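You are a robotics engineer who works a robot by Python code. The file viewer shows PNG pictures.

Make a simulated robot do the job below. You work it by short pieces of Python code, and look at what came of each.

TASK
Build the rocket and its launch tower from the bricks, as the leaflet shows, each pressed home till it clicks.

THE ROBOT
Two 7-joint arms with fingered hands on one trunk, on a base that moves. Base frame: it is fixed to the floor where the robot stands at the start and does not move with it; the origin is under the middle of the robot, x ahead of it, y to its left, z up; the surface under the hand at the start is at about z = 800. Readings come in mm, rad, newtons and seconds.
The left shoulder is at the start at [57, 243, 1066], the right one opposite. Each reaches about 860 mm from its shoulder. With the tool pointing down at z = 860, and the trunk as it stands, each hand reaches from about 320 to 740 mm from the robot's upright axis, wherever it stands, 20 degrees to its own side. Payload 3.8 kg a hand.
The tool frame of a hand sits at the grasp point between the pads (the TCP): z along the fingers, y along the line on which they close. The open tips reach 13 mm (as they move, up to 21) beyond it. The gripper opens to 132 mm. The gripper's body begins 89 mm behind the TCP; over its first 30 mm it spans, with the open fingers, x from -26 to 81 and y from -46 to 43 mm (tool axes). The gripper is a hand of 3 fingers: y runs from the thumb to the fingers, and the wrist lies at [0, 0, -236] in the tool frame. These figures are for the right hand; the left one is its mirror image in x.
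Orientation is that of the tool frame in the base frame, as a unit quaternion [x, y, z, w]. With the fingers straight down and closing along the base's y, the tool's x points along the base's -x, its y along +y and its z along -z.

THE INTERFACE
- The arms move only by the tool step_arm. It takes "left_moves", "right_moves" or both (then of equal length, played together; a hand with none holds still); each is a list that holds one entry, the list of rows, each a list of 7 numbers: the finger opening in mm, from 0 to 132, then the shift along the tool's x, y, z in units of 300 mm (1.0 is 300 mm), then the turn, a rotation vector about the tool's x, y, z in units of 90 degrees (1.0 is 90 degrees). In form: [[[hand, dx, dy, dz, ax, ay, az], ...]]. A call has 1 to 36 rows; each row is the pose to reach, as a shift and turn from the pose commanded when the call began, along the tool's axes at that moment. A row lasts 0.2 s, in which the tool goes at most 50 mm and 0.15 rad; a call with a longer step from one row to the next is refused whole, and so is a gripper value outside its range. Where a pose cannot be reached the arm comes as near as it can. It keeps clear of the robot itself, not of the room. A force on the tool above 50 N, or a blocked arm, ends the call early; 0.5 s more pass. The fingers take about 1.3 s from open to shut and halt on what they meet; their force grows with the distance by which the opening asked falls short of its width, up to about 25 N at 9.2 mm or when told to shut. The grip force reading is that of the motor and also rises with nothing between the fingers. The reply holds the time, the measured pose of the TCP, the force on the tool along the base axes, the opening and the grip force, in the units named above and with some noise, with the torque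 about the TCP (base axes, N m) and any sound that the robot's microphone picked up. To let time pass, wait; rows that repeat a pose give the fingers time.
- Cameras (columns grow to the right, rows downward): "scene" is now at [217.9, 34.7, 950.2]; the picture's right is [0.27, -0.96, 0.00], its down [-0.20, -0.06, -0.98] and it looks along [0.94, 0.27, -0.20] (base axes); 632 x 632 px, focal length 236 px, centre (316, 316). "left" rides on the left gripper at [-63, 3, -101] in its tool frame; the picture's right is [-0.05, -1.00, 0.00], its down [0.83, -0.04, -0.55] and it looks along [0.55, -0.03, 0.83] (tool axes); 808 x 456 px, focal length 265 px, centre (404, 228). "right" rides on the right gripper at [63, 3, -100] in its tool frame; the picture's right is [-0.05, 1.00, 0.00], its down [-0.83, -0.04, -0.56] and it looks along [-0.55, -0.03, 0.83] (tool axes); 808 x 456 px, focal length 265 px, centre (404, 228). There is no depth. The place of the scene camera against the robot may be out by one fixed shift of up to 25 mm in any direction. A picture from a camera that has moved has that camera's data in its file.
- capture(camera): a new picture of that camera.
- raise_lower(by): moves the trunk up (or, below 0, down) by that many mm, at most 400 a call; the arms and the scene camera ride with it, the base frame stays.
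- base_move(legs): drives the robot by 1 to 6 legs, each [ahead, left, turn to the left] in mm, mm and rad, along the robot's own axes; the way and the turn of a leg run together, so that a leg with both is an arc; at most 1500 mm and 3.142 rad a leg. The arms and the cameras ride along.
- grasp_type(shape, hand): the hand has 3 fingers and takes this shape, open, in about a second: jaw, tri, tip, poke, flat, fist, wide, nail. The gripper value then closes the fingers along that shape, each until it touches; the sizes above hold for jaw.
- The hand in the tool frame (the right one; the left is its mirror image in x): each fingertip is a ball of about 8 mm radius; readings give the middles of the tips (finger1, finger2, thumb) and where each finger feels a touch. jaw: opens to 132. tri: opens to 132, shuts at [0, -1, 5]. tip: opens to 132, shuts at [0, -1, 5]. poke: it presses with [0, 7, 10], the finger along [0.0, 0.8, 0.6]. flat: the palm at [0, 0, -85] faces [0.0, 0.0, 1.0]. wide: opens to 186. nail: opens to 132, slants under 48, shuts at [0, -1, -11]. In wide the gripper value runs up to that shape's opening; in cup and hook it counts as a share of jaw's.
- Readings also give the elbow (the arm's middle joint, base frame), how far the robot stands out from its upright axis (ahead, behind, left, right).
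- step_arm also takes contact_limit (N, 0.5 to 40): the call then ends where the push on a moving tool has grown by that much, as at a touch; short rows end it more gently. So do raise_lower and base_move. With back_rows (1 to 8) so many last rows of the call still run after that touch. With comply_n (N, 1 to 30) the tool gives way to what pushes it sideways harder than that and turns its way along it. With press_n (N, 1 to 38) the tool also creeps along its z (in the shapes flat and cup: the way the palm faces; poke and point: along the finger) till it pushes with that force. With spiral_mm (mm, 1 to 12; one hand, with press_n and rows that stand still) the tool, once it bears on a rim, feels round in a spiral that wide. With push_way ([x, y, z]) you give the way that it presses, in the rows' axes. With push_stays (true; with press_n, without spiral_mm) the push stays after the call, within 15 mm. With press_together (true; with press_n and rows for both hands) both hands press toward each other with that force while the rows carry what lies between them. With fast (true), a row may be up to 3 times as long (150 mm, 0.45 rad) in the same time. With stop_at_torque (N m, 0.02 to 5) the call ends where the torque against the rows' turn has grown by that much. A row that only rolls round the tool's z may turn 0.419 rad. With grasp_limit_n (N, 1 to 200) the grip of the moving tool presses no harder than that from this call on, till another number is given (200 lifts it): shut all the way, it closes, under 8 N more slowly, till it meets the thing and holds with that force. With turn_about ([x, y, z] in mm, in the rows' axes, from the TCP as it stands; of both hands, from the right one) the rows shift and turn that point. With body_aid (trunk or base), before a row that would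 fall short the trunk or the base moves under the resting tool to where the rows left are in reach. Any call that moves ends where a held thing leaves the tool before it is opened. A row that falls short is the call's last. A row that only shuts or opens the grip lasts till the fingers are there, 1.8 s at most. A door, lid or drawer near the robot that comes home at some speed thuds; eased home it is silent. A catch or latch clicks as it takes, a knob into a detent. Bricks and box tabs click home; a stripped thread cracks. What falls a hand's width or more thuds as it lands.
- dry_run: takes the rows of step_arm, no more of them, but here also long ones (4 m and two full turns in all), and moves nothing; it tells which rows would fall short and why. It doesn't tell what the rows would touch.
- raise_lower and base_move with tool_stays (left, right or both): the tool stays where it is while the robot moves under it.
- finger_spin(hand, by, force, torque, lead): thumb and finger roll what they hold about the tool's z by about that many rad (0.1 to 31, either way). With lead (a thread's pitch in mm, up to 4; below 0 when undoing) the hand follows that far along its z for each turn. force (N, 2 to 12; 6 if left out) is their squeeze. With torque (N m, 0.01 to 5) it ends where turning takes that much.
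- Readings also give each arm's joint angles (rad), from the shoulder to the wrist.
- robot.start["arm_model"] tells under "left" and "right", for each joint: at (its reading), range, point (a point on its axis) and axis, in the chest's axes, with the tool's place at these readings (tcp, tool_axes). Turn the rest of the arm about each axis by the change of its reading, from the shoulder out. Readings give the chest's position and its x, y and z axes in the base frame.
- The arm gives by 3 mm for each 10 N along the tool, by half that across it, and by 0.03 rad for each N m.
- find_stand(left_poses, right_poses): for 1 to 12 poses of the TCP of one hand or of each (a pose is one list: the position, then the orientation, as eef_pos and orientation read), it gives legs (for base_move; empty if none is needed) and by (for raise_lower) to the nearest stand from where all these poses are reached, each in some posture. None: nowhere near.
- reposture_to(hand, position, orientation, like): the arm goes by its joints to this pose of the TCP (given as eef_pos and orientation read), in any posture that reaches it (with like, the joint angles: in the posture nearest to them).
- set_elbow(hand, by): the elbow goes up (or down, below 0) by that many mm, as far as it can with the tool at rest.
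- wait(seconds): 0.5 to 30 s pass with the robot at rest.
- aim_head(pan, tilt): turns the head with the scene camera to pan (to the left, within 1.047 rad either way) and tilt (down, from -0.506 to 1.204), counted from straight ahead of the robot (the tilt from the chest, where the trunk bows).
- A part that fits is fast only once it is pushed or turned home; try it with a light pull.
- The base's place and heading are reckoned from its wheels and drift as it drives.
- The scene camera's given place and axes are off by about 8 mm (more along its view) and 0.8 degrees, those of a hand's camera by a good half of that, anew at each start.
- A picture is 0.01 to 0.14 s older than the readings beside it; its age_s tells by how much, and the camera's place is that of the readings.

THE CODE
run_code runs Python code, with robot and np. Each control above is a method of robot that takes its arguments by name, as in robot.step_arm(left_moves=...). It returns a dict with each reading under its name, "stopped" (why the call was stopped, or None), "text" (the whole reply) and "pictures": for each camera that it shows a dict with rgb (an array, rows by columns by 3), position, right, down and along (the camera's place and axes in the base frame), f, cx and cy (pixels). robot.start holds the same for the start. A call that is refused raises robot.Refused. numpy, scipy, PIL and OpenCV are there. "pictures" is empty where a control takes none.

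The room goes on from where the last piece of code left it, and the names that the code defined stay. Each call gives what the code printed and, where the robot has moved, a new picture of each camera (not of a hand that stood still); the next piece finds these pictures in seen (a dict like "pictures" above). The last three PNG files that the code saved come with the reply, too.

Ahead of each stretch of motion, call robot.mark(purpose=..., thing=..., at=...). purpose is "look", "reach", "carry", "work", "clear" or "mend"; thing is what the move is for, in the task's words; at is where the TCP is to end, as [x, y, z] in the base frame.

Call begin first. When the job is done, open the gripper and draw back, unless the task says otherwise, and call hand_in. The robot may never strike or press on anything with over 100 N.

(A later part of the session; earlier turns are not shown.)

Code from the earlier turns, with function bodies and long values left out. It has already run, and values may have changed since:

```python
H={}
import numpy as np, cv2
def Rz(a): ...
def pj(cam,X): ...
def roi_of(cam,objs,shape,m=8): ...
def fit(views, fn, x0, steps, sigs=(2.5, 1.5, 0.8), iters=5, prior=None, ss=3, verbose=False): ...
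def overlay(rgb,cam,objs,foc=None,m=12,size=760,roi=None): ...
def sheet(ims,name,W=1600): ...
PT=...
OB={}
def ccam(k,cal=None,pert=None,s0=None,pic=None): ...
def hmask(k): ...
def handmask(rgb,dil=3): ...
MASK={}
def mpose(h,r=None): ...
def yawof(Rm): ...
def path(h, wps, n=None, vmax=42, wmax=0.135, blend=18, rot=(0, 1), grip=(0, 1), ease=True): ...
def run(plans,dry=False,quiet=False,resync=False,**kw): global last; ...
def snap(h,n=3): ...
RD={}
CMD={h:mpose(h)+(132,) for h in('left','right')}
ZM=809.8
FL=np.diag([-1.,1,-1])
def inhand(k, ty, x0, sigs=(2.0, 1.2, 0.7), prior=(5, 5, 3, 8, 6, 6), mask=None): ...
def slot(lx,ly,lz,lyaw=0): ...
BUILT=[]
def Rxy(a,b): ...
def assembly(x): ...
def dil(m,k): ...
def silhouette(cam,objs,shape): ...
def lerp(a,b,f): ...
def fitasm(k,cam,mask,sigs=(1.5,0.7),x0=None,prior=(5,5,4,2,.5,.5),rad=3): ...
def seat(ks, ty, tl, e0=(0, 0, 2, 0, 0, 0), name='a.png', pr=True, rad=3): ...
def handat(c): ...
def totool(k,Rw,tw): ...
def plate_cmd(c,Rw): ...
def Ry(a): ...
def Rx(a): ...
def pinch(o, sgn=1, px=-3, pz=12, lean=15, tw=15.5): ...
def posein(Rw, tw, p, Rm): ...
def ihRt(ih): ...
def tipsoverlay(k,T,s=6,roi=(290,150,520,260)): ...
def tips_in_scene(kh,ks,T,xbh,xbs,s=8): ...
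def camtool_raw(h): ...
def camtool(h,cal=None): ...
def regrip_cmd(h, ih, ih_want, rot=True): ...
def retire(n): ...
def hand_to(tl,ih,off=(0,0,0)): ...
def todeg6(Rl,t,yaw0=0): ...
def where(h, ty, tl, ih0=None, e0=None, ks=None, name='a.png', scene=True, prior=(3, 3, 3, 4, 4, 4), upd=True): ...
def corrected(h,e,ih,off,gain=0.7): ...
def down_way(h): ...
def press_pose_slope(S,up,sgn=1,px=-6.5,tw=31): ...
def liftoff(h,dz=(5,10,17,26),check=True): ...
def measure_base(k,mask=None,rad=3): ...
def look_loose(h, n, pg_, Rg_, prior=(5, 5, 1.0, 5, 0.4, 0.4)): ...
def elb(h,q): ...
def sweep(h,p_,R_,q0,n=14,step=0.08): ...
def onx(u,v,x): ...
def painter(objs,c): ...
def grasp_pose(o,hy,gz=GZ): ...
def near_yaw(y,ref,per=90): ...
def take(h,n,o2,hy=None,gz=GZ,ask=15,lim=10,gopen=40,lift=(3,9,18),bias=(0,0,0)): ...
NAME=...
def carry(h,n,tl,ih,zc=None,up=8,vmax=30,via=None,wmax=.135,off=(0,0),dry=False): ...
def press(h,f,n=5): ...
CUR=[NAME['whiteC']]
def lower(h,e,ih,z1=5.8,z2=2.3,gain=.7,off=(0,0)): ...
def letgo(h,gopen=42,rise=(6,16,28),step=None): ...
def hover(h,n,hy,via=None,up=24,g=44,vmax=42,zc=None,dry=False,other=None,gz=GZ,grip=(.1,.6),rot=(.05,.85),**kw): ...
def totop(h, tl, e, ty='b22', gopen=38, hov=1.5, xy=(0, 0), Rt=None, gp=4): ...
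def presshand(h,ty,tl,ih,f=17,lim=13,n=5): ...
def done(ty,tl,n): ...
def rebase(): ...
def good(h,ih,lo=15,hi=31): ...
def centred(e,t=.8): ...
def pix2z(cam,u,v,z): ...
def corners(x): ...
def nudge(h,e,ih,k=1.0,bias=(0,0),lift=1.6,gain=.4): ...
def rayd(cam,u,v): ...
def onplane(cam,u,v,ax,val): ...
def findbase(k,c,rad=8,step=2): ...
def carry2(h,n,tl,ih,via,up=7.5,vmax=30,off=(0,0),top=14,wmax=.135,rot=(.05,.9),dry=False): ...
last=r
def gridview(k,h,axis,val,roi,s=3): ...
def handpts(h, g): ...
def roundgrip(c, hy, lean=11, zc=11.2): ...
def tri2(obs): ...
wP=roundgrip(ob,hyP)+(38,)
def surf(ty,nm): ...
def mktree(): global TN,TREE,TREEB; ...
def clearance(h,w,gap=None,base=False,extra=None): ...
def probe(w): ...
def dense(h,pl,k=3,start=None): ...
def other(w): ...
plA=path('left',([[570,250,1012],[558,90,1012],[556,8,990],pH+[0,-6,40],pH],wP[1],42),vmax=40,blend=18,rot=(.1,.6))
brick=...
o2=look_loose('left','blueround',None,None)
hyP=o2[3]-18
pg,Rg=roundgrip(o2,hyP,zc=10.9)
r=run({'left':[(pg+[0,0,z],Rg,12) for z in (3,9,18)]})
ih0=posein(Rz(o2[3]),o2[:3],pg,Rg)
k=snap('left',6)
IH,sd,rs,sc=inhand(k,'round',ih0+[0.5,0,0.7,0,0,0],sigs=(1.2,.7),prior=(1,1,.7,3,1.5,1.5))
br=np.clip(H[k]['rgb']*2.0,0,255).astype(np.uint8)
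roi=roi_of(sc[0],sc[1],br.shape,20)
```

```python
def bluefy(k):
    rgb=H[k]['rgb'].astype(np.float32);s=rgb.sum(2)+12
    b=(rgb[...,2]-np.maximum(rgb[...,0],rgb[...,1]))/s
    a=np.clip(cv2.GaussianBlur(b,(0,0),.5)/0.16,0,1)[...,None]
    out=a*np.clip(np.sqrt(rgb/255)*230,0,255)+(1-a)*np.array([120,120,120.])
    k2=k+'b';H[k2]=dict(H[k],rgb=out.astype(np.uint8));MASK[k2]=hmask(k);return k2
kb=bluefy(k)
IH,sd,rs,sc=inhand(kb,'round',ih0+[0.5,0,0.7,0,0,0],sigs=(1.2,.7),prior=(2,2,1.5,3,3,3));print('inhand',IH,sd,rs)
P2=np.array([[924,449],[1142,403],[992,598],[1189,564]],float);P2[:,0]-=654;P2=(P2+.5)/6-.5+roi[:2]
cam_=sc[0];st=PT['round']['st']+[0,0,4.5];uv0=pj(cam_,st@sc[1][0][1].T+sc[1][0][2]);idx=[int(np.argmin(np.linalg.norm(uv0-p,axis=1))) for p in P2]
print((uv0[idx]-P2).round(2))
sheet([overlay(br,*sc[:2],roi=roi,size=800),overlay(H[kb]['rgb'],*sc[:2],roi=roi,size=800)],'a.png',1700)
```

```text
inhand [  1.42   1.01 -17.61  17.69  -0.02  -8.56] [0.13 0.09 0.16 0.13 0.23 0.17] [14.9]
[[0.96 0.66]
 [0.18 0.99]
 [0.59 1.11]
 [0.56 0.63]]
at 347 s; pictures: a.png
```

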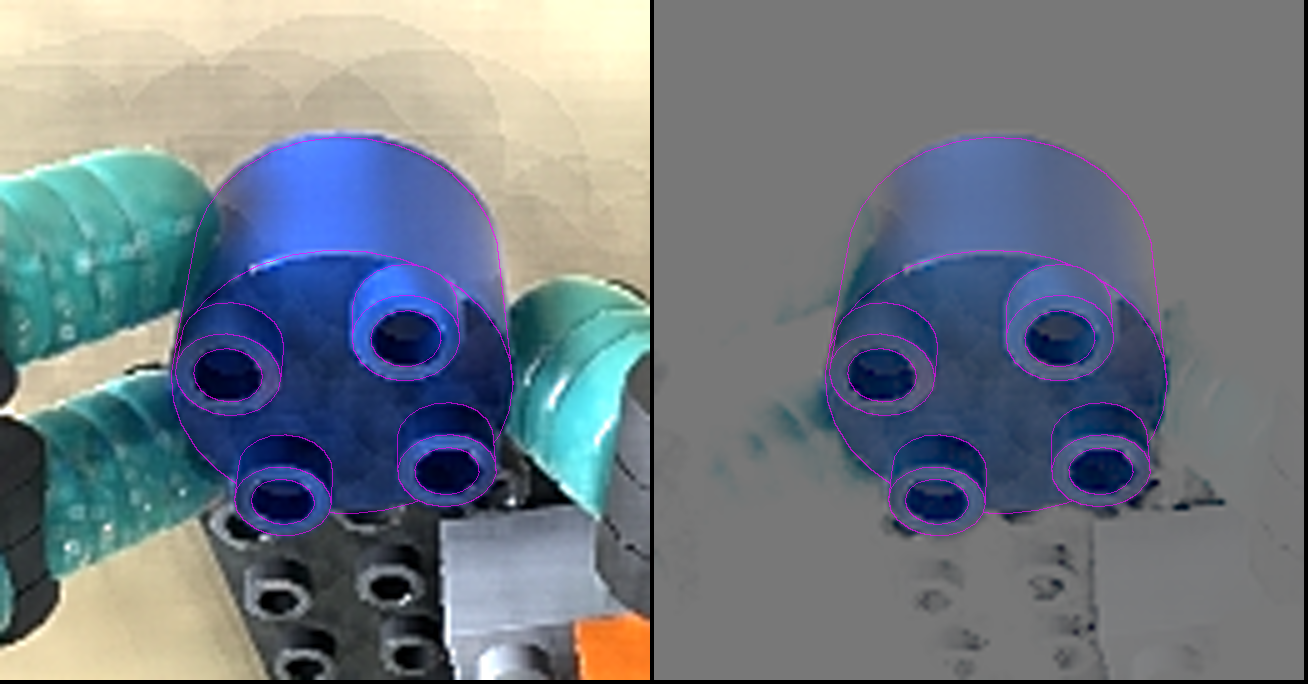

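```python
IH,sd,rs,sc=inhand(kb,'round',np.array([3.4,1.2,-15.4,17.8,0,-10.4]),sigs=(1.0,.7),prior=(2,2,.05,3,.6,.12));print('inhand',IH,sd,rs)
TL=[-48,-16,6.4,180];rebase()
pT,RT=hand_to(TL,IH,(0,0,10));print(pT,yawof(RT),RT[:,2])
plB=path('left',([[535,0,862],[488,18,866],[470,70,866],[478,120,864],pT+[0,0,16]],RT,12),vmax=26,blend=16,rot=(.05,.75))+[(pT+[0,0,z],RT,12) for z in(8,2.5,0)]
cl=[clearance('left',w,gap=26,extra=brick) for w in dense('left',plB)];print(len(plB),min(cl))
rr=run({'left':plB},dry=True)
if 'every row' in rr['text'] and min(cl)[0]>3:
    robot.mark(purpose='carry',thing=NAME['blueround'],at=pT.tolist())
    r=run({'left':plB});k=snap('left',5)
    sheet([cv2.resize(np.clip(H[k]['rgb'][40:330,260:560]*1.8,0,255).astype(np.uint8),None,fx=4,fy=4,interpolation=cv2.INTER_CUBIC)],'a.png')
```

```text
inhand [  3.31   1.12 -15.45  17.76   0.17 -10.21] [0.05 0.09 0.05 0.13 0.22 0.1 ] [15.4]
S96 base [539.57 136.82 810.06  -6.7    0.18   0.2 ] [23.3]
[490.95 127.3  841.99] 155.55026287124076 [ 0.16 -0.07 -0.98]
19 (2.2, 'grey', [12, 20, 5, 8])
DRY every row is in reach
left fingertips at the last pose, as now bent (base frame): [[472.0, 113.0, 835.0], [495.0, 105.0, 839.0], [500.0, 146.0, 838.0]]
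at 347 s; pictures: scene
```

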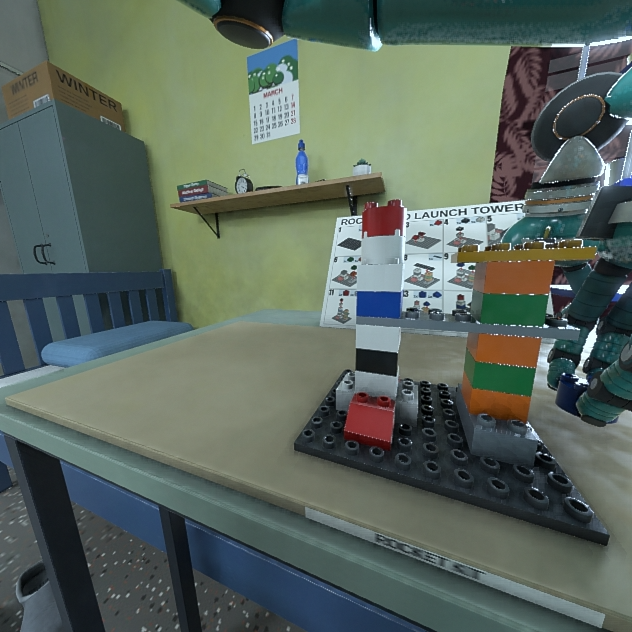

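```python
pT,RT=hand_to(TL,IH,(-1.2,0,15))
plB=path('left',([[535,0,862],[488,18,866],[470,70,866],[478,120,865],pT+[0,0,12]],RT,12),vmax=26,blend=16,rot=(.05,.75))+[(pT+[0,0,z],RT,12) for z in(6,2,0)]
cl=[clearance('left',w,gap=26,extra=brick) for w in dense('left',plB)];print(len(plB),min(cl))
if min(cl)[0]>3.5:
    robot.mark(purpose='carry',thing=NAME['blueround'],at=pT.tolist())
    r=run({'left':plB});k=snap('left',5)
    sheet([cv2.resize(np.clip(H[k]['rgb'][40:330,260:560]*1.8,0,255).astype(np.uint8),None,fx=4,fy=4,interpolation=cv2.INTER_CUBIC)],'a.png')
```

```text
19 (5.8, 'grey', [12, 20, 5, 8])
t=351.5 | L [489.6 127.1 846. ] yaw 155.6 tilt [ 9.1 -3.8] F [ 0.6 -0.5  0.2] gap 25.9 gf 10.0
    {'left_touch': [[-9.1, 16.0, 4.8], [7.9, 13.9, 4.1], [-0.2, -13.5, 4.0]], "left joints allow a turn about the tool's z of": [2.967, -2.967]}
at 351 s; pictures: scene, left, a.png
```

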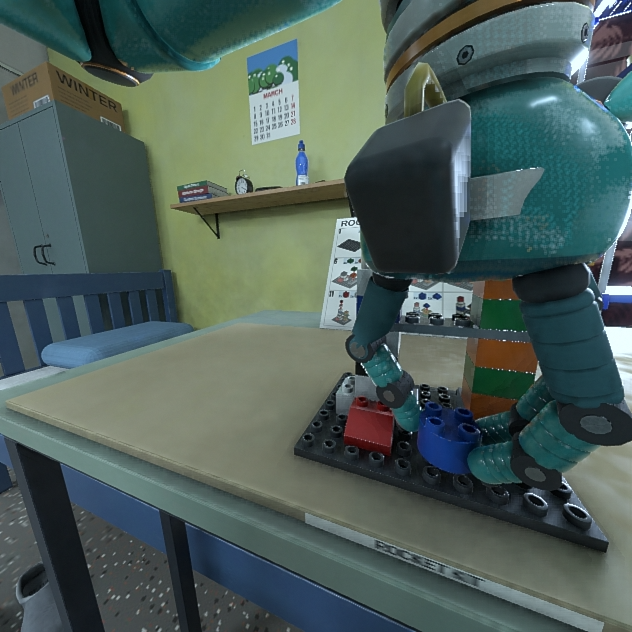

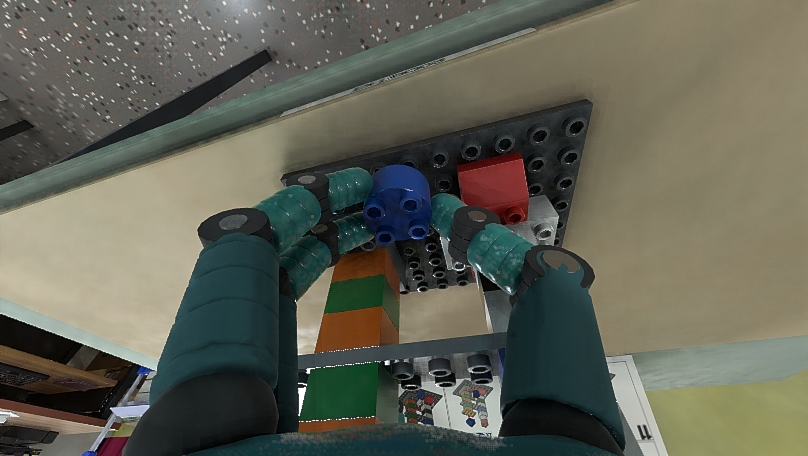

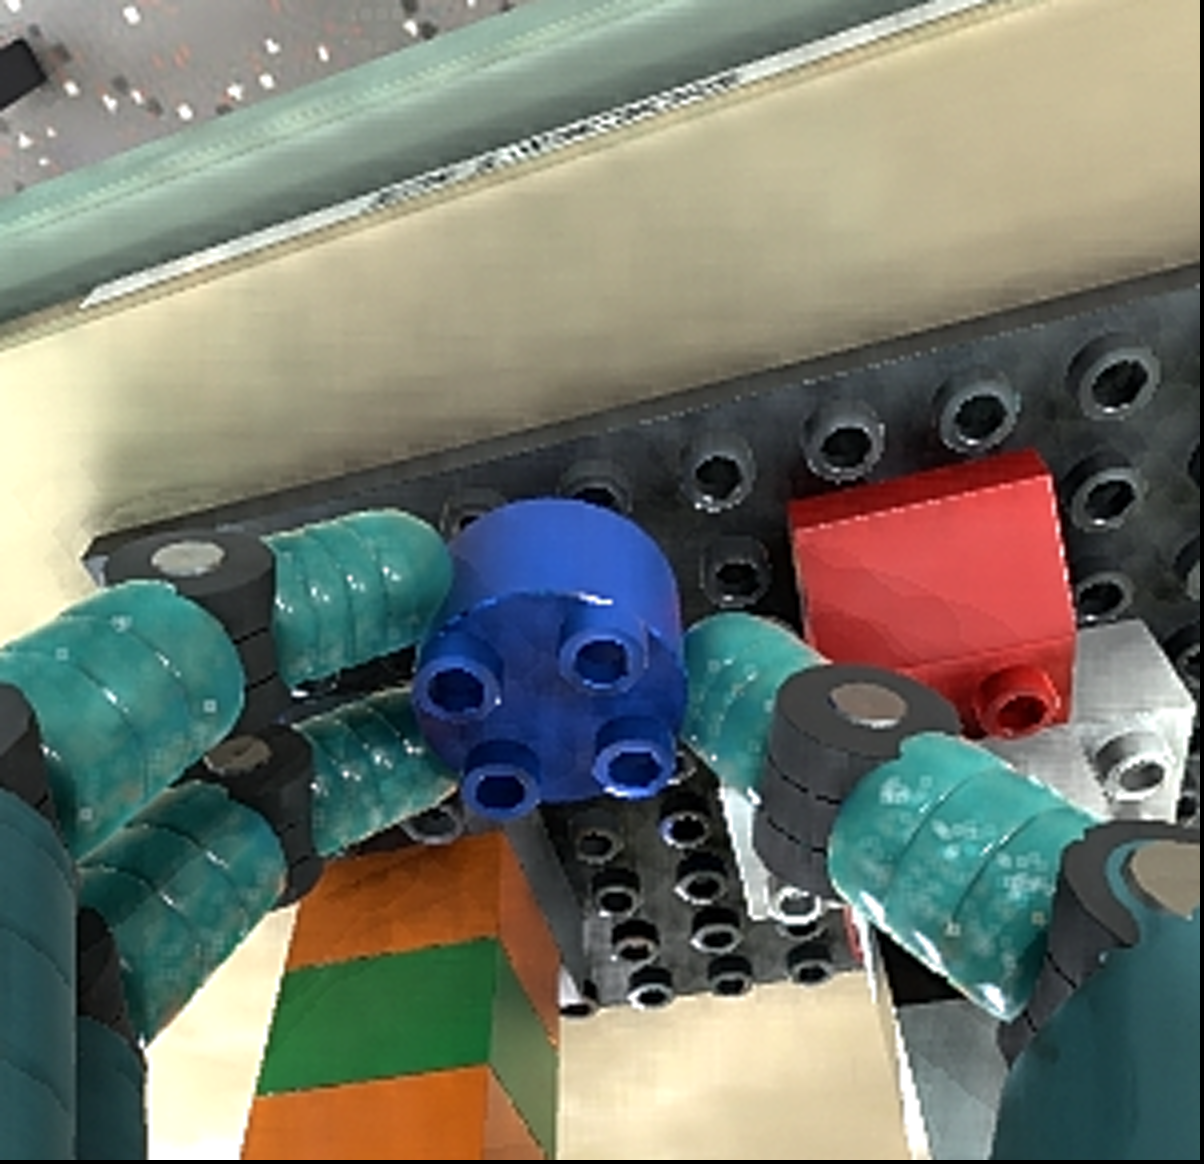

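```python
src='''
def modelmask(k,h,pad=3):
    cam=ccam(k);p,Rm=mpose(h,RD[k]);Sp=handpts(h,RD[k][h+'_finger_gap']);X=Sp[:,:3]@Rm.T+p;d=(X-cam[1])@cam[0][:,2]
    m=np.zeros(H[k]['rgb'].shape[:2],np.uint8);uv=pj(cam,X)
    for (u,v),dd,r in zip(uv,d,Sp[:,3]):
        if dd>15 and abs(u)<3000 and abs(v)<3000:
            rr=cam[2]*(r+.5)/dd*np.sqrt(1+((u-cam[3])**2+(v-cam[4])**2)/cam[2]**2);cv2.circle(m,(int(u),int(v)),int(rr+pad),1,-1)
    if k[0]=='S': m[:300,340:]=1
    return m>0
def where2(h,ty,tl,e0,prior,ks=None,name='a.png'):
    ks=ks or [snap(h,5),snap('scene',5)];tl=np.array(tl,float);b=OB['base']['x'];P=PT[ty];V=[];AS=[]
    cam=ccam(ks[0]);ct=camtool(h);Q=cam[0]@(FL@ct[0]).T;q=cam[1]-Q@(FL@ct[1])
    g=(P,Rz(b[3])@Rxy(e0[4],e0[5])@Rz(tl[3]+e0[3]),b[:3]+Rz(b[3])@(tl[:3]+e0[:3]))
    for k in ks:
        cam=ccam(k);rgb=H[k]['rgb'];hm=handmask(rgb,2);m=dil(hm,5)|modelmask(k,h)|dil(silhouette(cam,[g],rgb.shape),6)
        xb,sd,rs=fitasm(k,cam,m,rad=2);AS.append((cam,assembly(xb)));V.append(dict(rgb=rgb,mask=dil(hm,1)));print('  ',k,'base',xb,rs)
    n=1+len(BUILT)
    fn=lambda x:[(cam,A+[(P,A[0][1]@Rxy(x[4],x[5])@Rz(tl[3]+x[3]),A[0][2]+A[0][1]@(tl[:3]+x[:3]))],[n]) for cam,A in AS]
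    x,sd,rs,_=fit(V,fn,e0,[.2,.2,.2,.6,.6,.6],sigs=(1.5,1.0,.7),prior=prior,ss=4)
    o=fn(x)[0][1][n];ih=todeg6(Q.T@o[1],Q.T@(o[2]-q));print('brick-seat',x,'+-',sd,rs,'\\n  inhand',ih)
    for i in range(len(ks)):
        xi=fit([V[i]],lambda y:[fn(y)[i]],x,[.2,.2,.2,.6,.6,.6],sigs=(1.0,.7),prior=[2,2,.01,3,.01,.01],ss=4)[0];print('    alone',ks[i],xi[:4])
    sheet([overlay(np.clip(v['rgb']*1.6,0,255).astype(np.uint8),c,o,roi=roi_of(c,[o[n]],v['rgb'].shape,35),size=820) for v,(c,o,f) in zip(V,fn(x))],name,1700)
    return x,ih
'''
open('blib19.py','w').write(src);exec(compile(src,'/workdir/runs/start0/blib19.py','exec'))
e,IH2=where2('left','round',TL,np.array([-1.2,0,15,0,0,0.]),prior=(2,2,.6,3,1,1))
```

```text
L80 base [540.59 137.13 810.41  -6.65  -0.12   0.21] [18.2]
   S97 base [539.9  136.6  809.9   -6.95  -0.11   0.05] [18.9]
brick-seat [-1.22  0.75 14.84 -0.49  0.2  -1.22] +- [0.05 0.04 0.04 0.11 0.1  0.1 ] [11.1 11.9] 
  inhand [  2.72   0.97 -15.67  17.27  -0.13  -8.99]
    alone L80 [-1.28  0.78 14.83 -0.52]
    alone S97 [-1.    0.65 14.83 -0.38]
at 351 s; pictures: a.png
```

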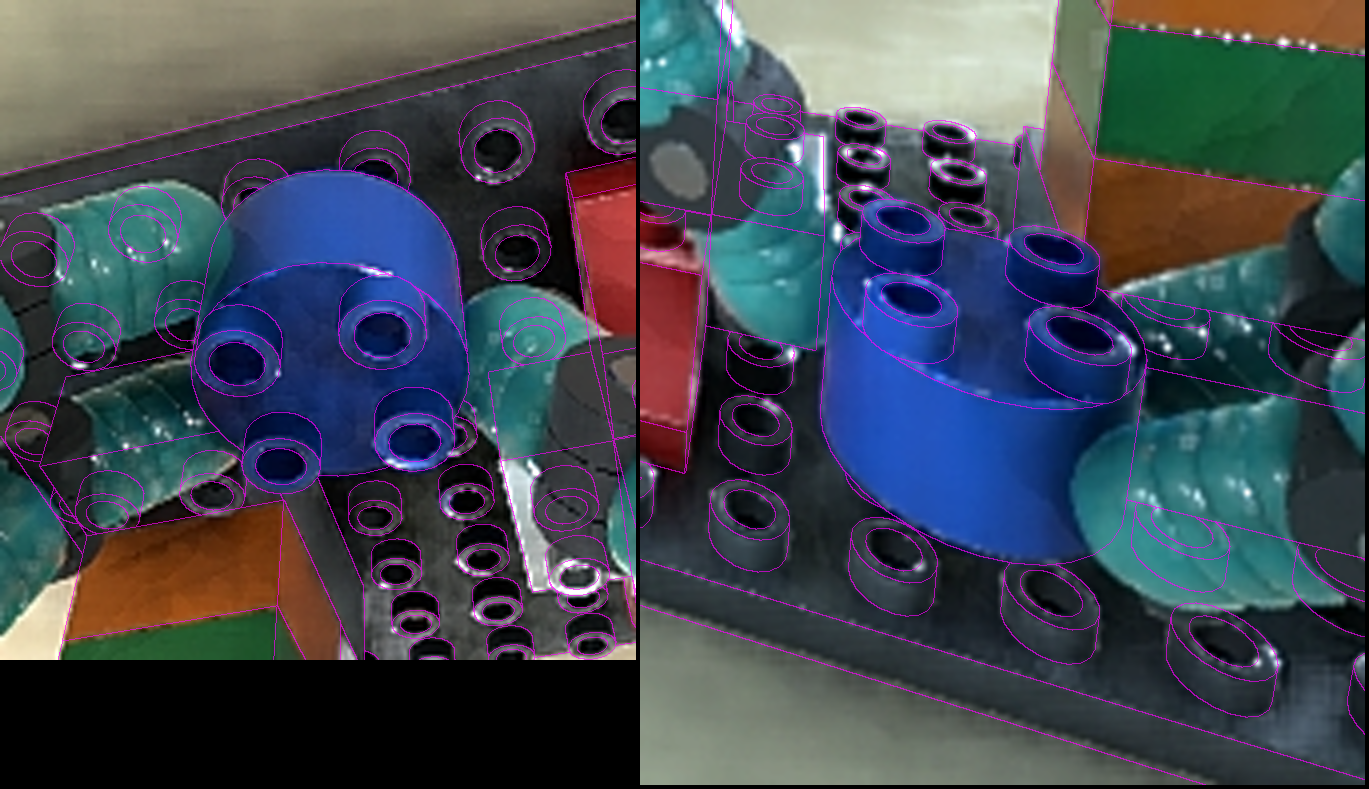

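```python
IH=IH2;OB['base']['x'][[0,1,3]]=[539.7,136.7,-6.75]
ws=[corrected('left',e,IH,(x,0,z),.4) for x,z in((-0.6,11),(-0.2,7),(-0.1,5),(-0.1,3.2))]
print([clearance('left',w,gap=25) for w in ws])
box=lambda w:min(TREE.query((handpts('left',25)[-19:-10,:3]@w[1].T+w[0]-OB['base']['x'][:3])@Rz(OB['base']['x'][3]))[0])-2.5
print('back box',box(ws[-1]))
if box(ws[-1])>2.5:
    r=run({'left':ws})
    e,IH=where2('left','round',TL,np.array([0,0,3.8,0,0,-.7]),prior=(2,2,.6,3,1,1))
```

```text
[(2.9, 'grey', [12, 20, 5, 8]), (1.4, 'grey', [12, 20, 5, 8]), (1.3, 'grey', [12, 20, 5, 8]), (1.3, 'grey', [12, 20, 5, 8])]
back box 4.891502590736268
t=352.5 | L [491.3 126.9 835.5] yaw 156.0 tilt [ 8.7 -4. ] F [ 0.1  0.5 -0.2] gap 25.9 gf 9.8
    {'left_touch': [[-9.4, 15.3, 6.6], [7.7, 14.0, 4.0], [-0.2, -14.1, 3.5]], "left joints allow a turn about the tool's z of": [2.967, -2.967]}
   L81 base [540.22 135.87 810.53  -6.66  -0.15   0.32] [16.8]
   S98 base [539.49 136.47 809.92  -6.74  -0.09   0.09] [17.9]
brick-seat [ 0.28 -0.1   3.61 -0.26 -0.33 -1.13] +- [0.06 0.04 0.06 0.11 0.11 0.11] [11.4 12.4] 
  inhand [  2.89   1.09 -15.15  17.17   0.19  -8.66]
    alone L81 [ 0.16 -0.05  3.6  -0.27]
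    alone S98 [ 0.58 -0.22  3.61 -0.31]
at 353 s; pictures: scene, left, a.png
```

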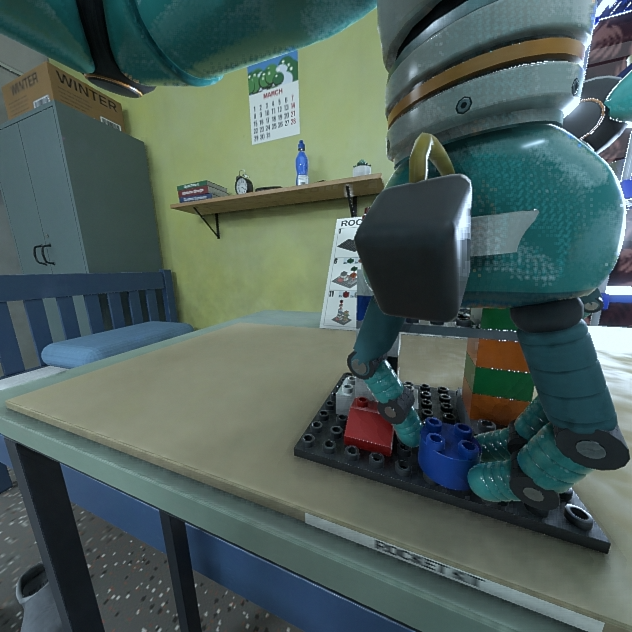

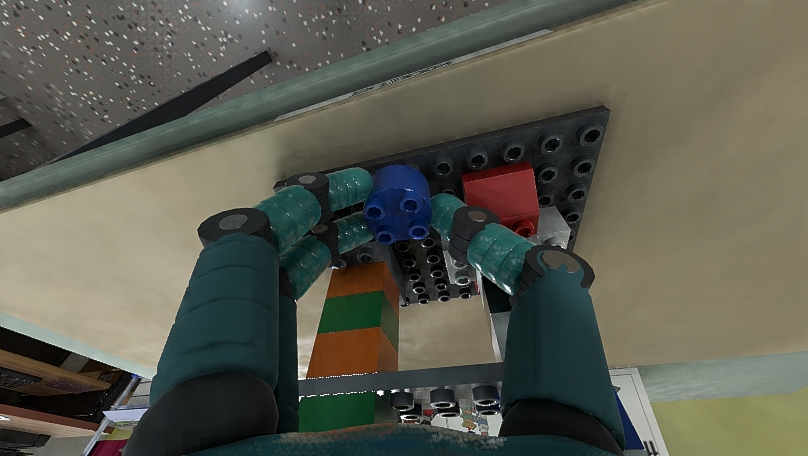

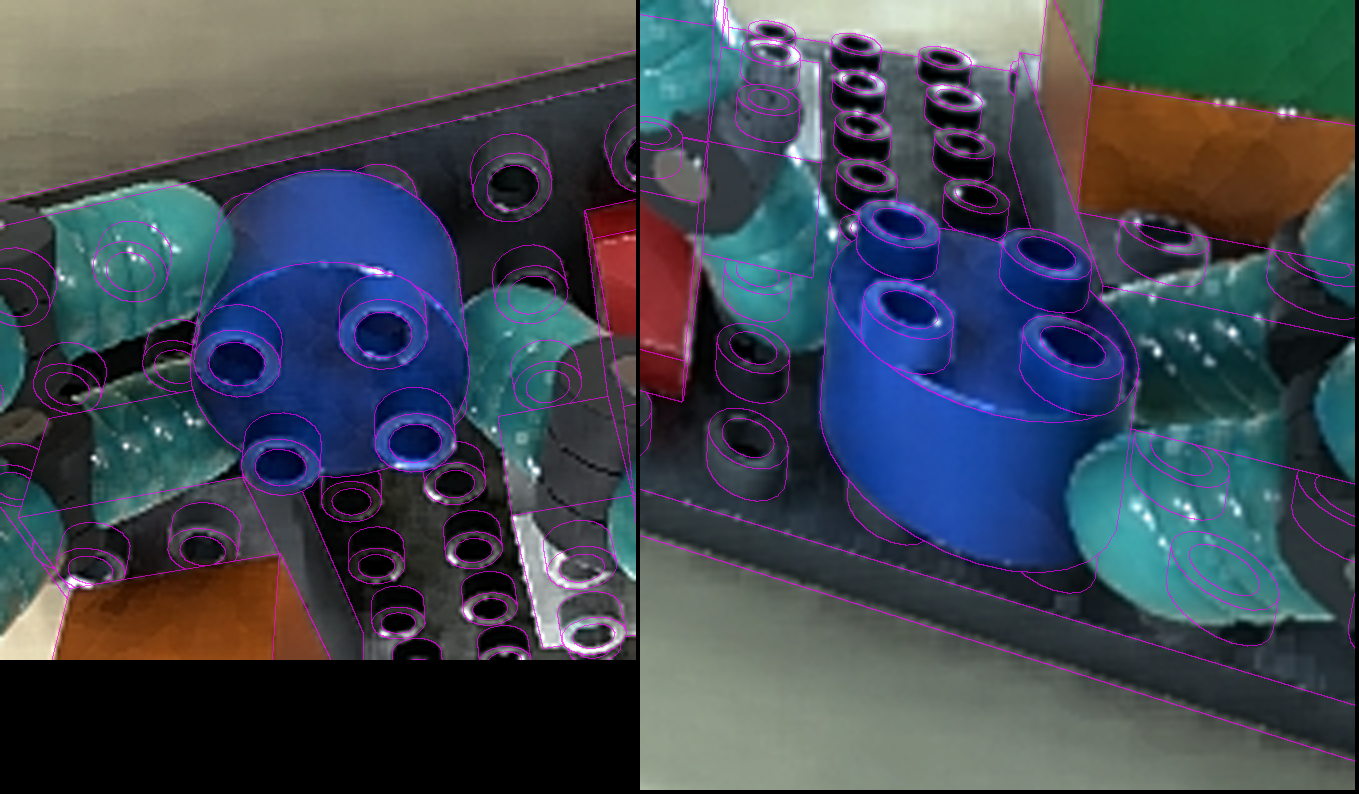

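```python
OB['base']['x'][[0,1,3]]=[539.5,136.5,-6.74]
p0,R0,g=CMD['left'];S=slot(*TL)
Lh=Rz(S[3])@Ry(4.0);R1=Lh@FL;q=S[:3]+[0,0,3.6+23.7]-Lh@[0,0,-13]
sh=(R0@[0,0.7,0]);sh[2]=0
a=(p0+sh+[0,0,26],R0,36);b=(q+[0,0,5.5],R1,4)
rows=[(p0+sh*.5+[0,0,0.8],R0,32.5),(p0+sh+[0,0,4],R0,33.5),(p0+sh+[0,0,11],R0,35),(p0+sh+[0,0,20],R0,36),a]
rows+=[lerp(a,b,f)[:2]+(x,) for f,x in((.33,24),(.66,10),(1,4))]+[(q+[0,0,3.5],R1,4)]
print(p0,q);print([clearance('left',w,gap=max(w[2],4))[:2] for w in rows],[round(box(w),1) for w in rows])
print('pressed',clearance('left',(q-[0,0,5],R1,4)),box((q-[0,0,5],R1,4)))
rr=run({'left':rows},dry=True)
```

```text
[490.91 126.57 835.35] [489.05 126.35 856.46]
[(0.8, 'red1'), (1.7, 'red1'), (4.5, 'red1'), (9.2, 'blue'), (9.2, 'blue'), (13.5, 'grey'), (13.6, 'green1'), (11.5, 'green1'), (11.5, 'green1')] [np.float64(5.1), np.float64(7.0), np.float64(12.8), np.float64(19.5), np.float64(24.7), np.float64(22.7), np.float64(21.2), np.float64(19.5), np.float64(17.6)]
pressed (6.5, 'grey', [12, 10, 5, 8]) 9.134785467930374
DRY every row is in reach
left fingertips at the last pose, as now bent (base frame): [[475.0, 107.0, 854.0], [499.0, 106.0, 856.0], [492.0, 147.0, 856.0]]
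at 353 s; pictures: scene
```

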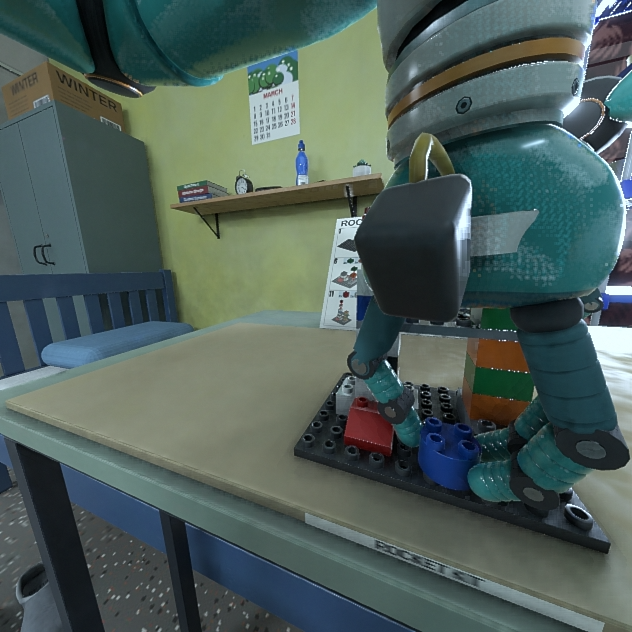

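```python
robot.mark(purpose='work',thing=NAME['blueround'],at=q.tolist())
r=run({'left':[(p0+sh*.3+[0,0,0.2],R0,30)]+rows},grasp_limit_n=200);print(last['left_fingertips'])
e,IHt=where2('left','round',TL,np.array([0,0,3.6,0,0,0.]),prior=(2,2,.6,3,2,2))
```

```text
t=355.2 | L [489.7 126.1 860.9] yaw 173.2 tilt [ 4.  -0.4] F [ 0.2  0.1 -0.2] gap 5.9 gf 5.9
    {"left joints allow a turn about the tool's z of": [3.142, -2.793]}
[[-12.3, 9.3, 4.3], [11.7, 9.9, 4.2], [0.0, -11.4, 4.6]]
   L82 base [539.9  136.8  809.46  -6.7    0.02   0.14] [14.3]
   S99 base [539.62 136.49 809.96  -6.64   0.03  -0.05] [22.9]
brick-seat [ 0.09  0.    3.87 -4.12  0.53  0.55] +- [0.06 0.04 0.08 0.27 0.18 0.17] [10.7 10.5] 
  inhand [  1.71   0.51 -40.47  -3.99  -0.34  -4.7 ]
    alone L82 [ 0.15  0.08  3.87 -2.81]
    alone S99 [ 0.05 -0.01  3.87 -6.36]
at 355 s; pictures: scene, left, a.png
```

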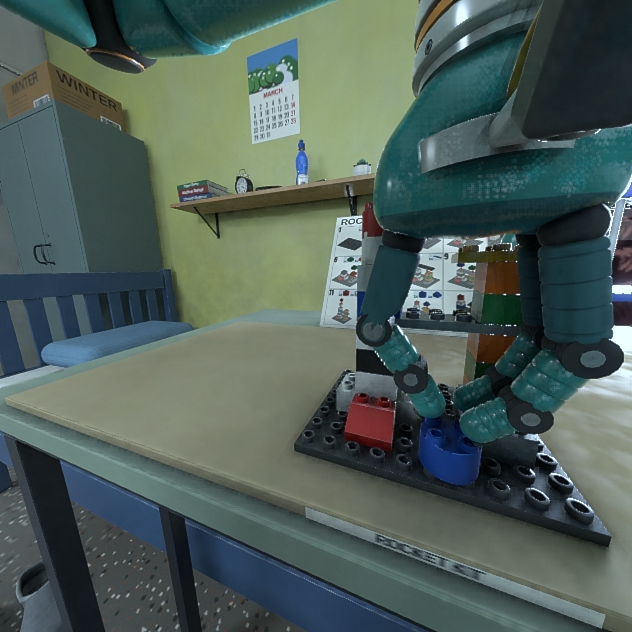

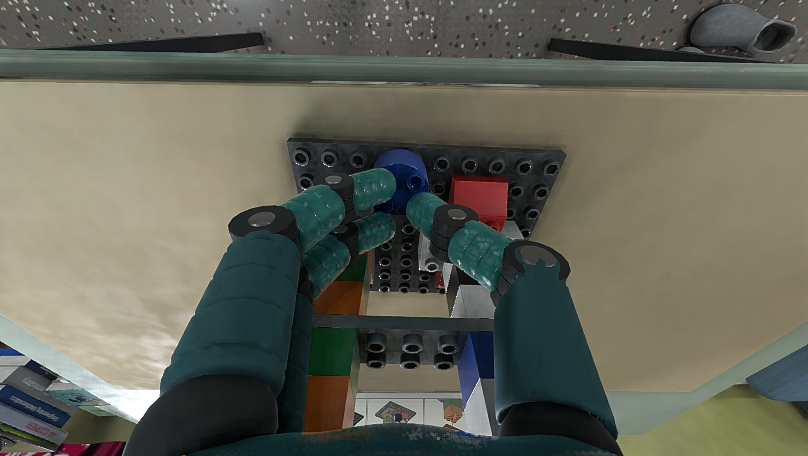

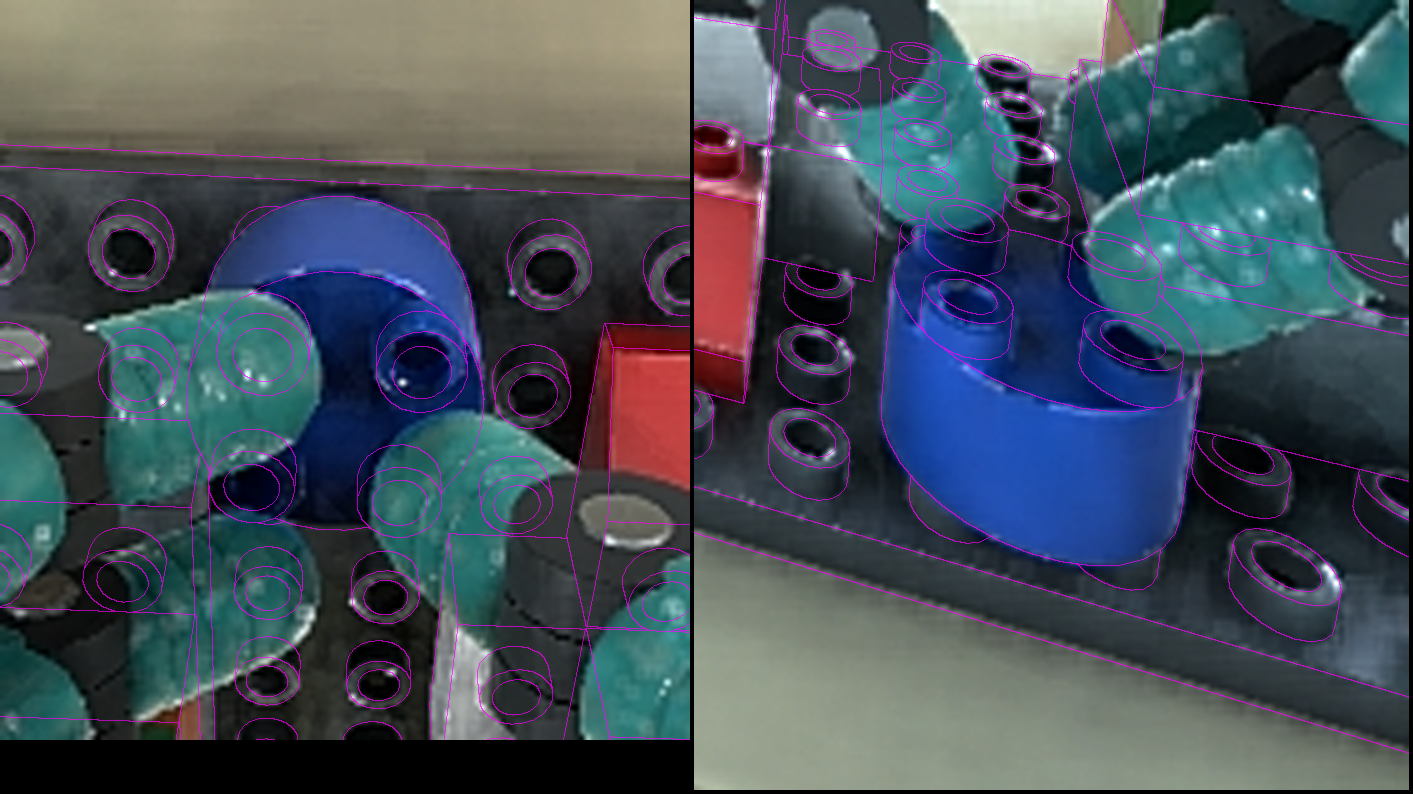

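```python
ks=[snap('left',8),snap('scene',8)];ims=[]
for k in ks:
    cam=ccam(k);b=OB['base']['x'];rgb=H[k]['rgb'];hm=handmask(rgb,2)
    g=(PT['round'],Rz(b[3]),b[:3]+Rz(b[3])@[-48,-16,10.2])
    xb,sd,rs=fitasm(k,cam,dil(hm,5)|modelmask(k,'left')|dil(silhouette(cam,[g],rgb.shape),6),rad=2);A=assembly(xb)
    br=np.clip((rgb/255.)**.6*330,0,255).astype(np.uint8)
    for yw in (None,0,-6):
        o=(PT['round'],A[0][1]@Rz(yw or 0),A[0][2]+A[0][1]@[-48+.1,-16,6.4+3.8]);roi=roi_of(cam,[g],rgb.shape,0)
        im=overlay(br,cam,[o],roi=roi,size=560)
        if yw is None: im=cv2.resize(br[roi[1]:roi[3],roi[0]:roi[2]],im.shape[1::-1],interpolation=cv2.INTER_CUBIC)
        ims.append(im)
sheet(ims,'a.png',1650)
```

```text
at 355 s; pictures: a.png
```

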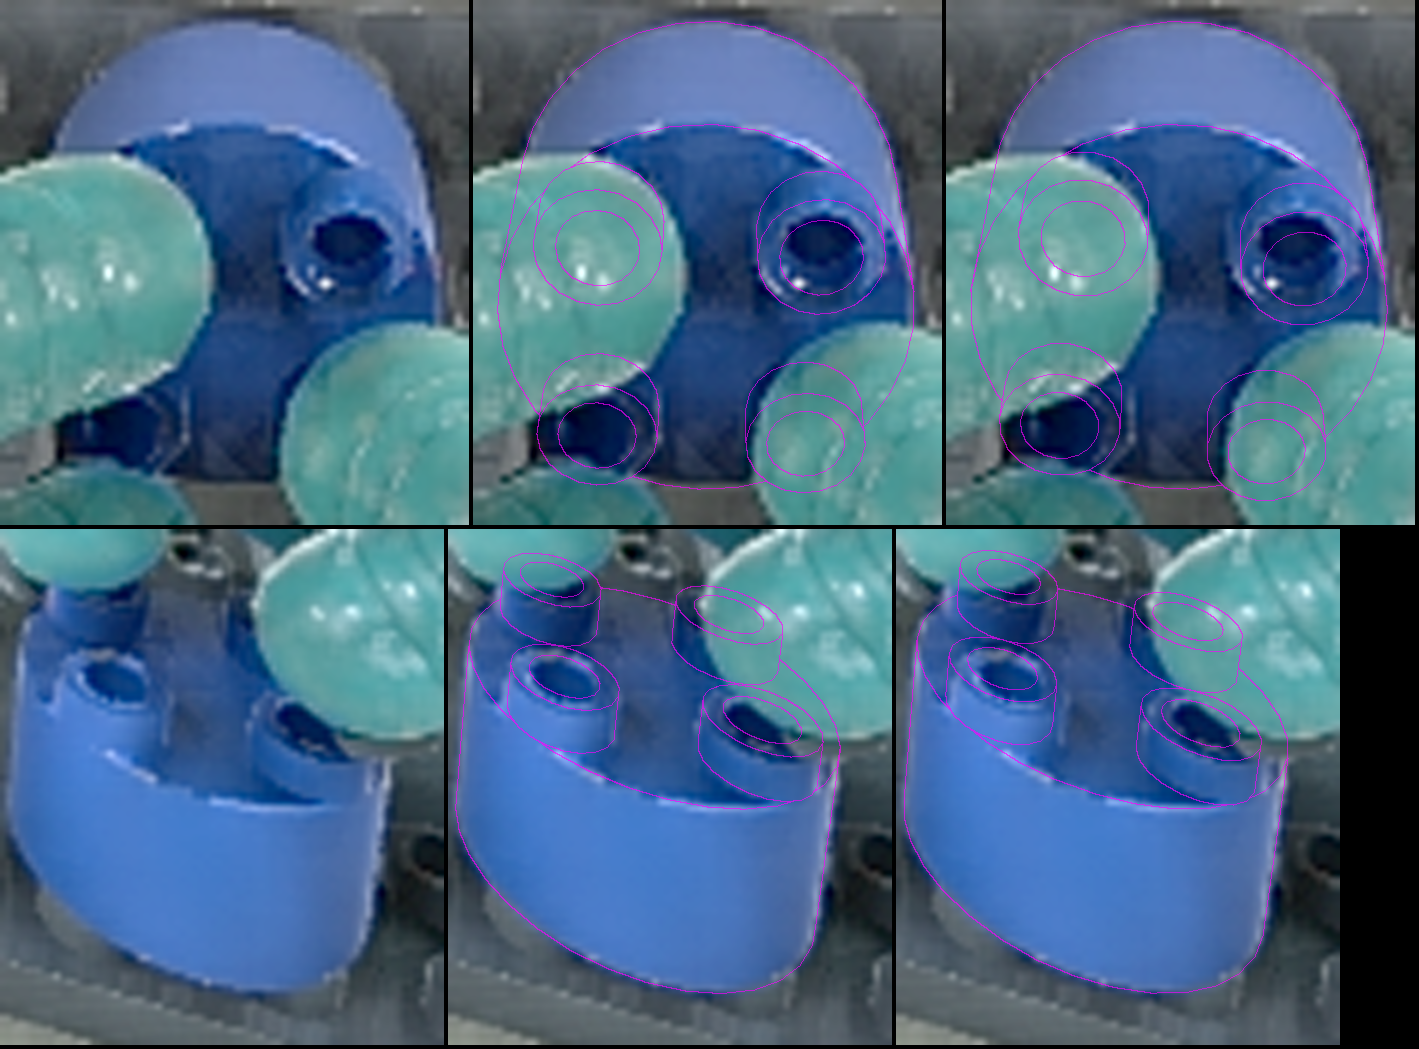

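```python
import inspect
robot.mark(purpose='work',thing='blue round brick',at=[488.3,126.4,853.5])
p=q+[-0.7,0.05,1.3]
r=run({'left':[(p,R1,4)]})
r=press('left',16,n=6)
print(r['text'][-900:])
```

```text
t=355.8 | L [488.3 125.  856.3] yaw 173.1 tilt [ 4.  -0.4] F [ 0.4  0.2 -0.5] gap 3.0 gf 0.1
    {"left joints allow a turn about the tool's z of": [3.142, -2.793]}
t=357.5 | L [487.3 123.4 853.6] yaw 173.1 tilt [ 4.1 -1. ] F [-0.5 -1.8 17. ] gap 4.1 gf 0.1
    {'left_mean force': [-1.2, -1.65, 12.05], 'left_touch': [[-10.2, 7.0, 13.7], [8.2, 7.3, 13.8], [-5.7, -12.7, 13.5]], 'right_mean force': [0.23, -0.19, -0.04], "left joints allow a turn about the tool's z of": [3.142, -2.967]}
sync left shift [ 0.37  2.33 -7.47] [9.8 1.7 2.4] | meas-cmd [-0.37 -2.33  7.47] [-9.8 -1.7 -2.4]
]]
left_joint angles: [2.246, 0.7, -1.536, 2.19, 1.635, -1.309, 0.272]
left_elbow: [548.9, 406.7, 1162.1]
right_eef_pos: [755.0, -34.8, 851.6]
right_orientation: [0.22, 0.967, 0.005, 0.131]
right_ft_force: [0.1, 0.3, 0.2]
right_mean force: [0.23, -0.19, -0.04]
right_moment: [0.01, -0.02, -0.03]
right_finger_gap: 45.1
right_grasp_force: 0.1
right_shape: jaw
right_fingertips: [[12.5, 30.7, 5.1], [-11.7, 31.1, 5.3], [0.3, -31.6, 3.4]]
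right_joint angles: [1.939, 1.054, -1.382, 1.649, 1.408, -1.384, -0.066]
right_elbow: [513.2, -261.6, 1104.6]
left joints allow a turn about the tool's z of: [3.142, -2.967]
trunk travel left (down, up): [-373.0, 108.0]
robot x, y, heading: [148.3, 140.6, -0.001]
stands out: [647.0, 280.0, 339.0, 467.0]
chest position: [190.1, 137.9, 1069.8]
chest axes: [[0.8907, -0.0036, -0.4546], [0.0041, 1.0, 0.0001], [0.4546, -0.002, 0.8907]]
head pan, tilt: [0.274, 0.204]
at 358 s; pictures: scene, left
```

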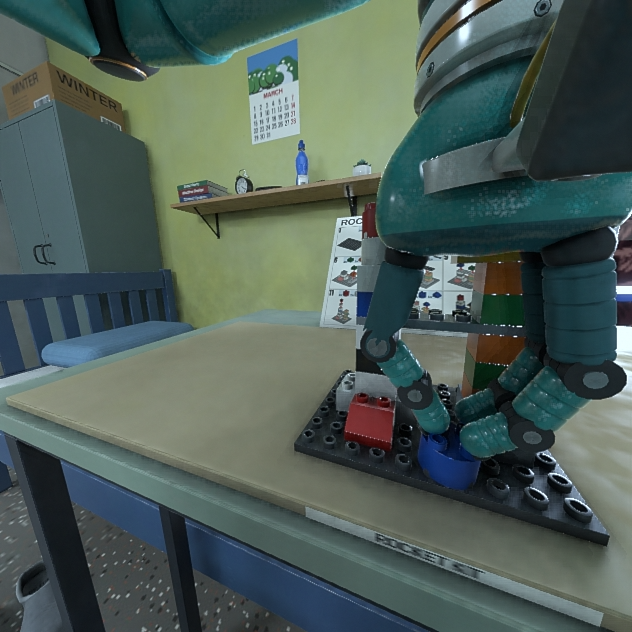

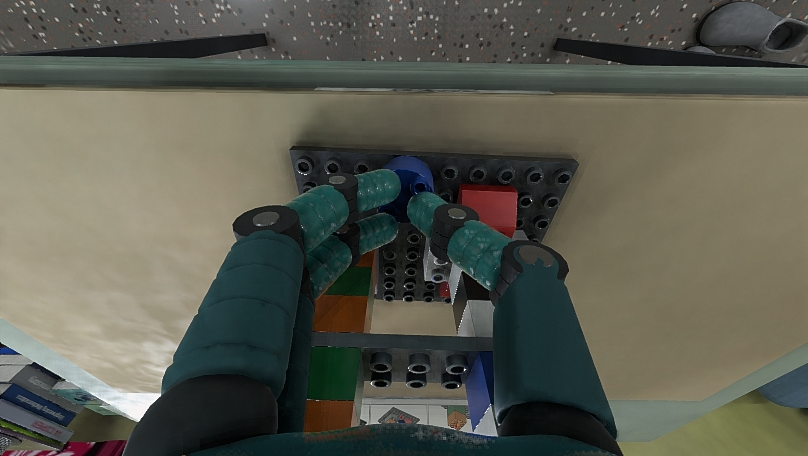

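```python
print(r['text'][:700]); print(r.get('heard'))
e,ih=where2('left','round',TL,np.array([0.1,0,2.,0,0,0]),[1,1,4,.01,3,3])
```

```text
clock: 357.5
left_eef_pos: [487.3, 123.4, 853.6]
left_orientation: [0.998, -0.06, 0.036, 0.007]
left_ft_force: [-0.5, -1.8, 17.0]
left_mean force: [-1.2, -1.65, 12.05]
left_moment: [-0.12, 0.11, 0.0]
left_finger_gap: 4.1
left_grasp_force: 0.1
left_shape: tip
left_fingertips: [[-12.8, 8.3, 4.0], [11.5, 8.1, 4.6], [0.1, -12.1, 4.1]]
left_touch: [[-10.2, 7.0, 13.7], [8.2, 7.3, 13.8], [-5.7, -12.7, 13.5]]
left_joint angles: [2.246, 0.7, -1.536, 2.19, 1.635, -1.309, 0.272]
left_elbow: [548.9, 406.7, 1162.1]
right_eef_pos: [755.0, -34.8, 851.6]
right_orientation: [0.22, 0.967, 0.005, 0.131]
right_ft_force: [0.1, 0.3, 0.2]
right_mean force: [0.23, -0.19, -0.04]
right_moment: [0.01, -0.02, -0.03]
ri
None
   L84 base [539.97 135.92 809.63  -6.58  -0.     0.02] [14.5]
   S101 base [539.59 136.61 809.81  -6.59   0.09   0.06] [22.6]
brick-seat [ 0.5   0.11  1.38 -0.    3.32 -2.78] +- [0.07 0.05 0.09 0.01 0.19 0.18] [12.  10.2] 
  inhand [ -0.77  -3.08 -35.51   0.2   -3.78  -1.51]
    alone L84 [ 0.45  0.05  1.38 -1.69]
    alone S101 [ 0.54  0.1   1.38 -0.84]
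at 358 s; pictures: a.png
```

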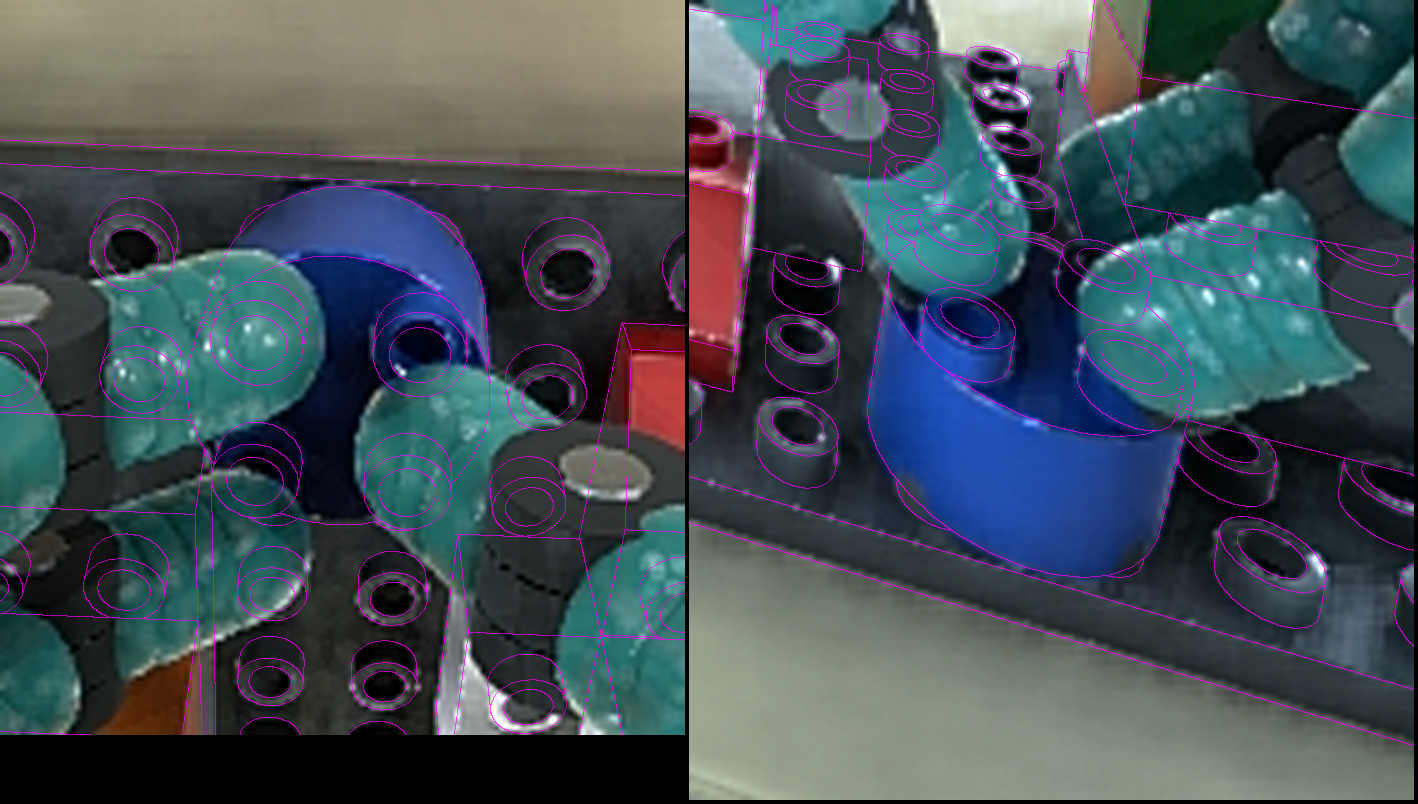

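```python
print(CMD['left'][0], mpose('left')[0], last['left_ft_force'])
pm,Rm=mpose('left')
robot.mark(purpose='work',thing='blue round brick',at=[489.0,126.8,852.5])
p1=np.array([pm[0]+0.5,pm[1]+1.0,856.5]); p2=np.array([489.2,128.0,856.3])
r=run({'left':[(p1,R1,4),(p2,R1,4),(p2,R1,4)]})
```

```text
[487.67 125.73 846.13] [487.3 123.4 853.6] [-0.5, -1.8, 17.0]
t=358.4 | L [489.4 127.8 856.3] yaw 173.1 tilt [ 4.  -0.4] F [-1.   0.8 -0.3] gap 3.3 gf 0.1
    {"left joints allow a turn about the tool's z of": [3.142, -2.793]}
at 358 s; pictures: scene, left
```

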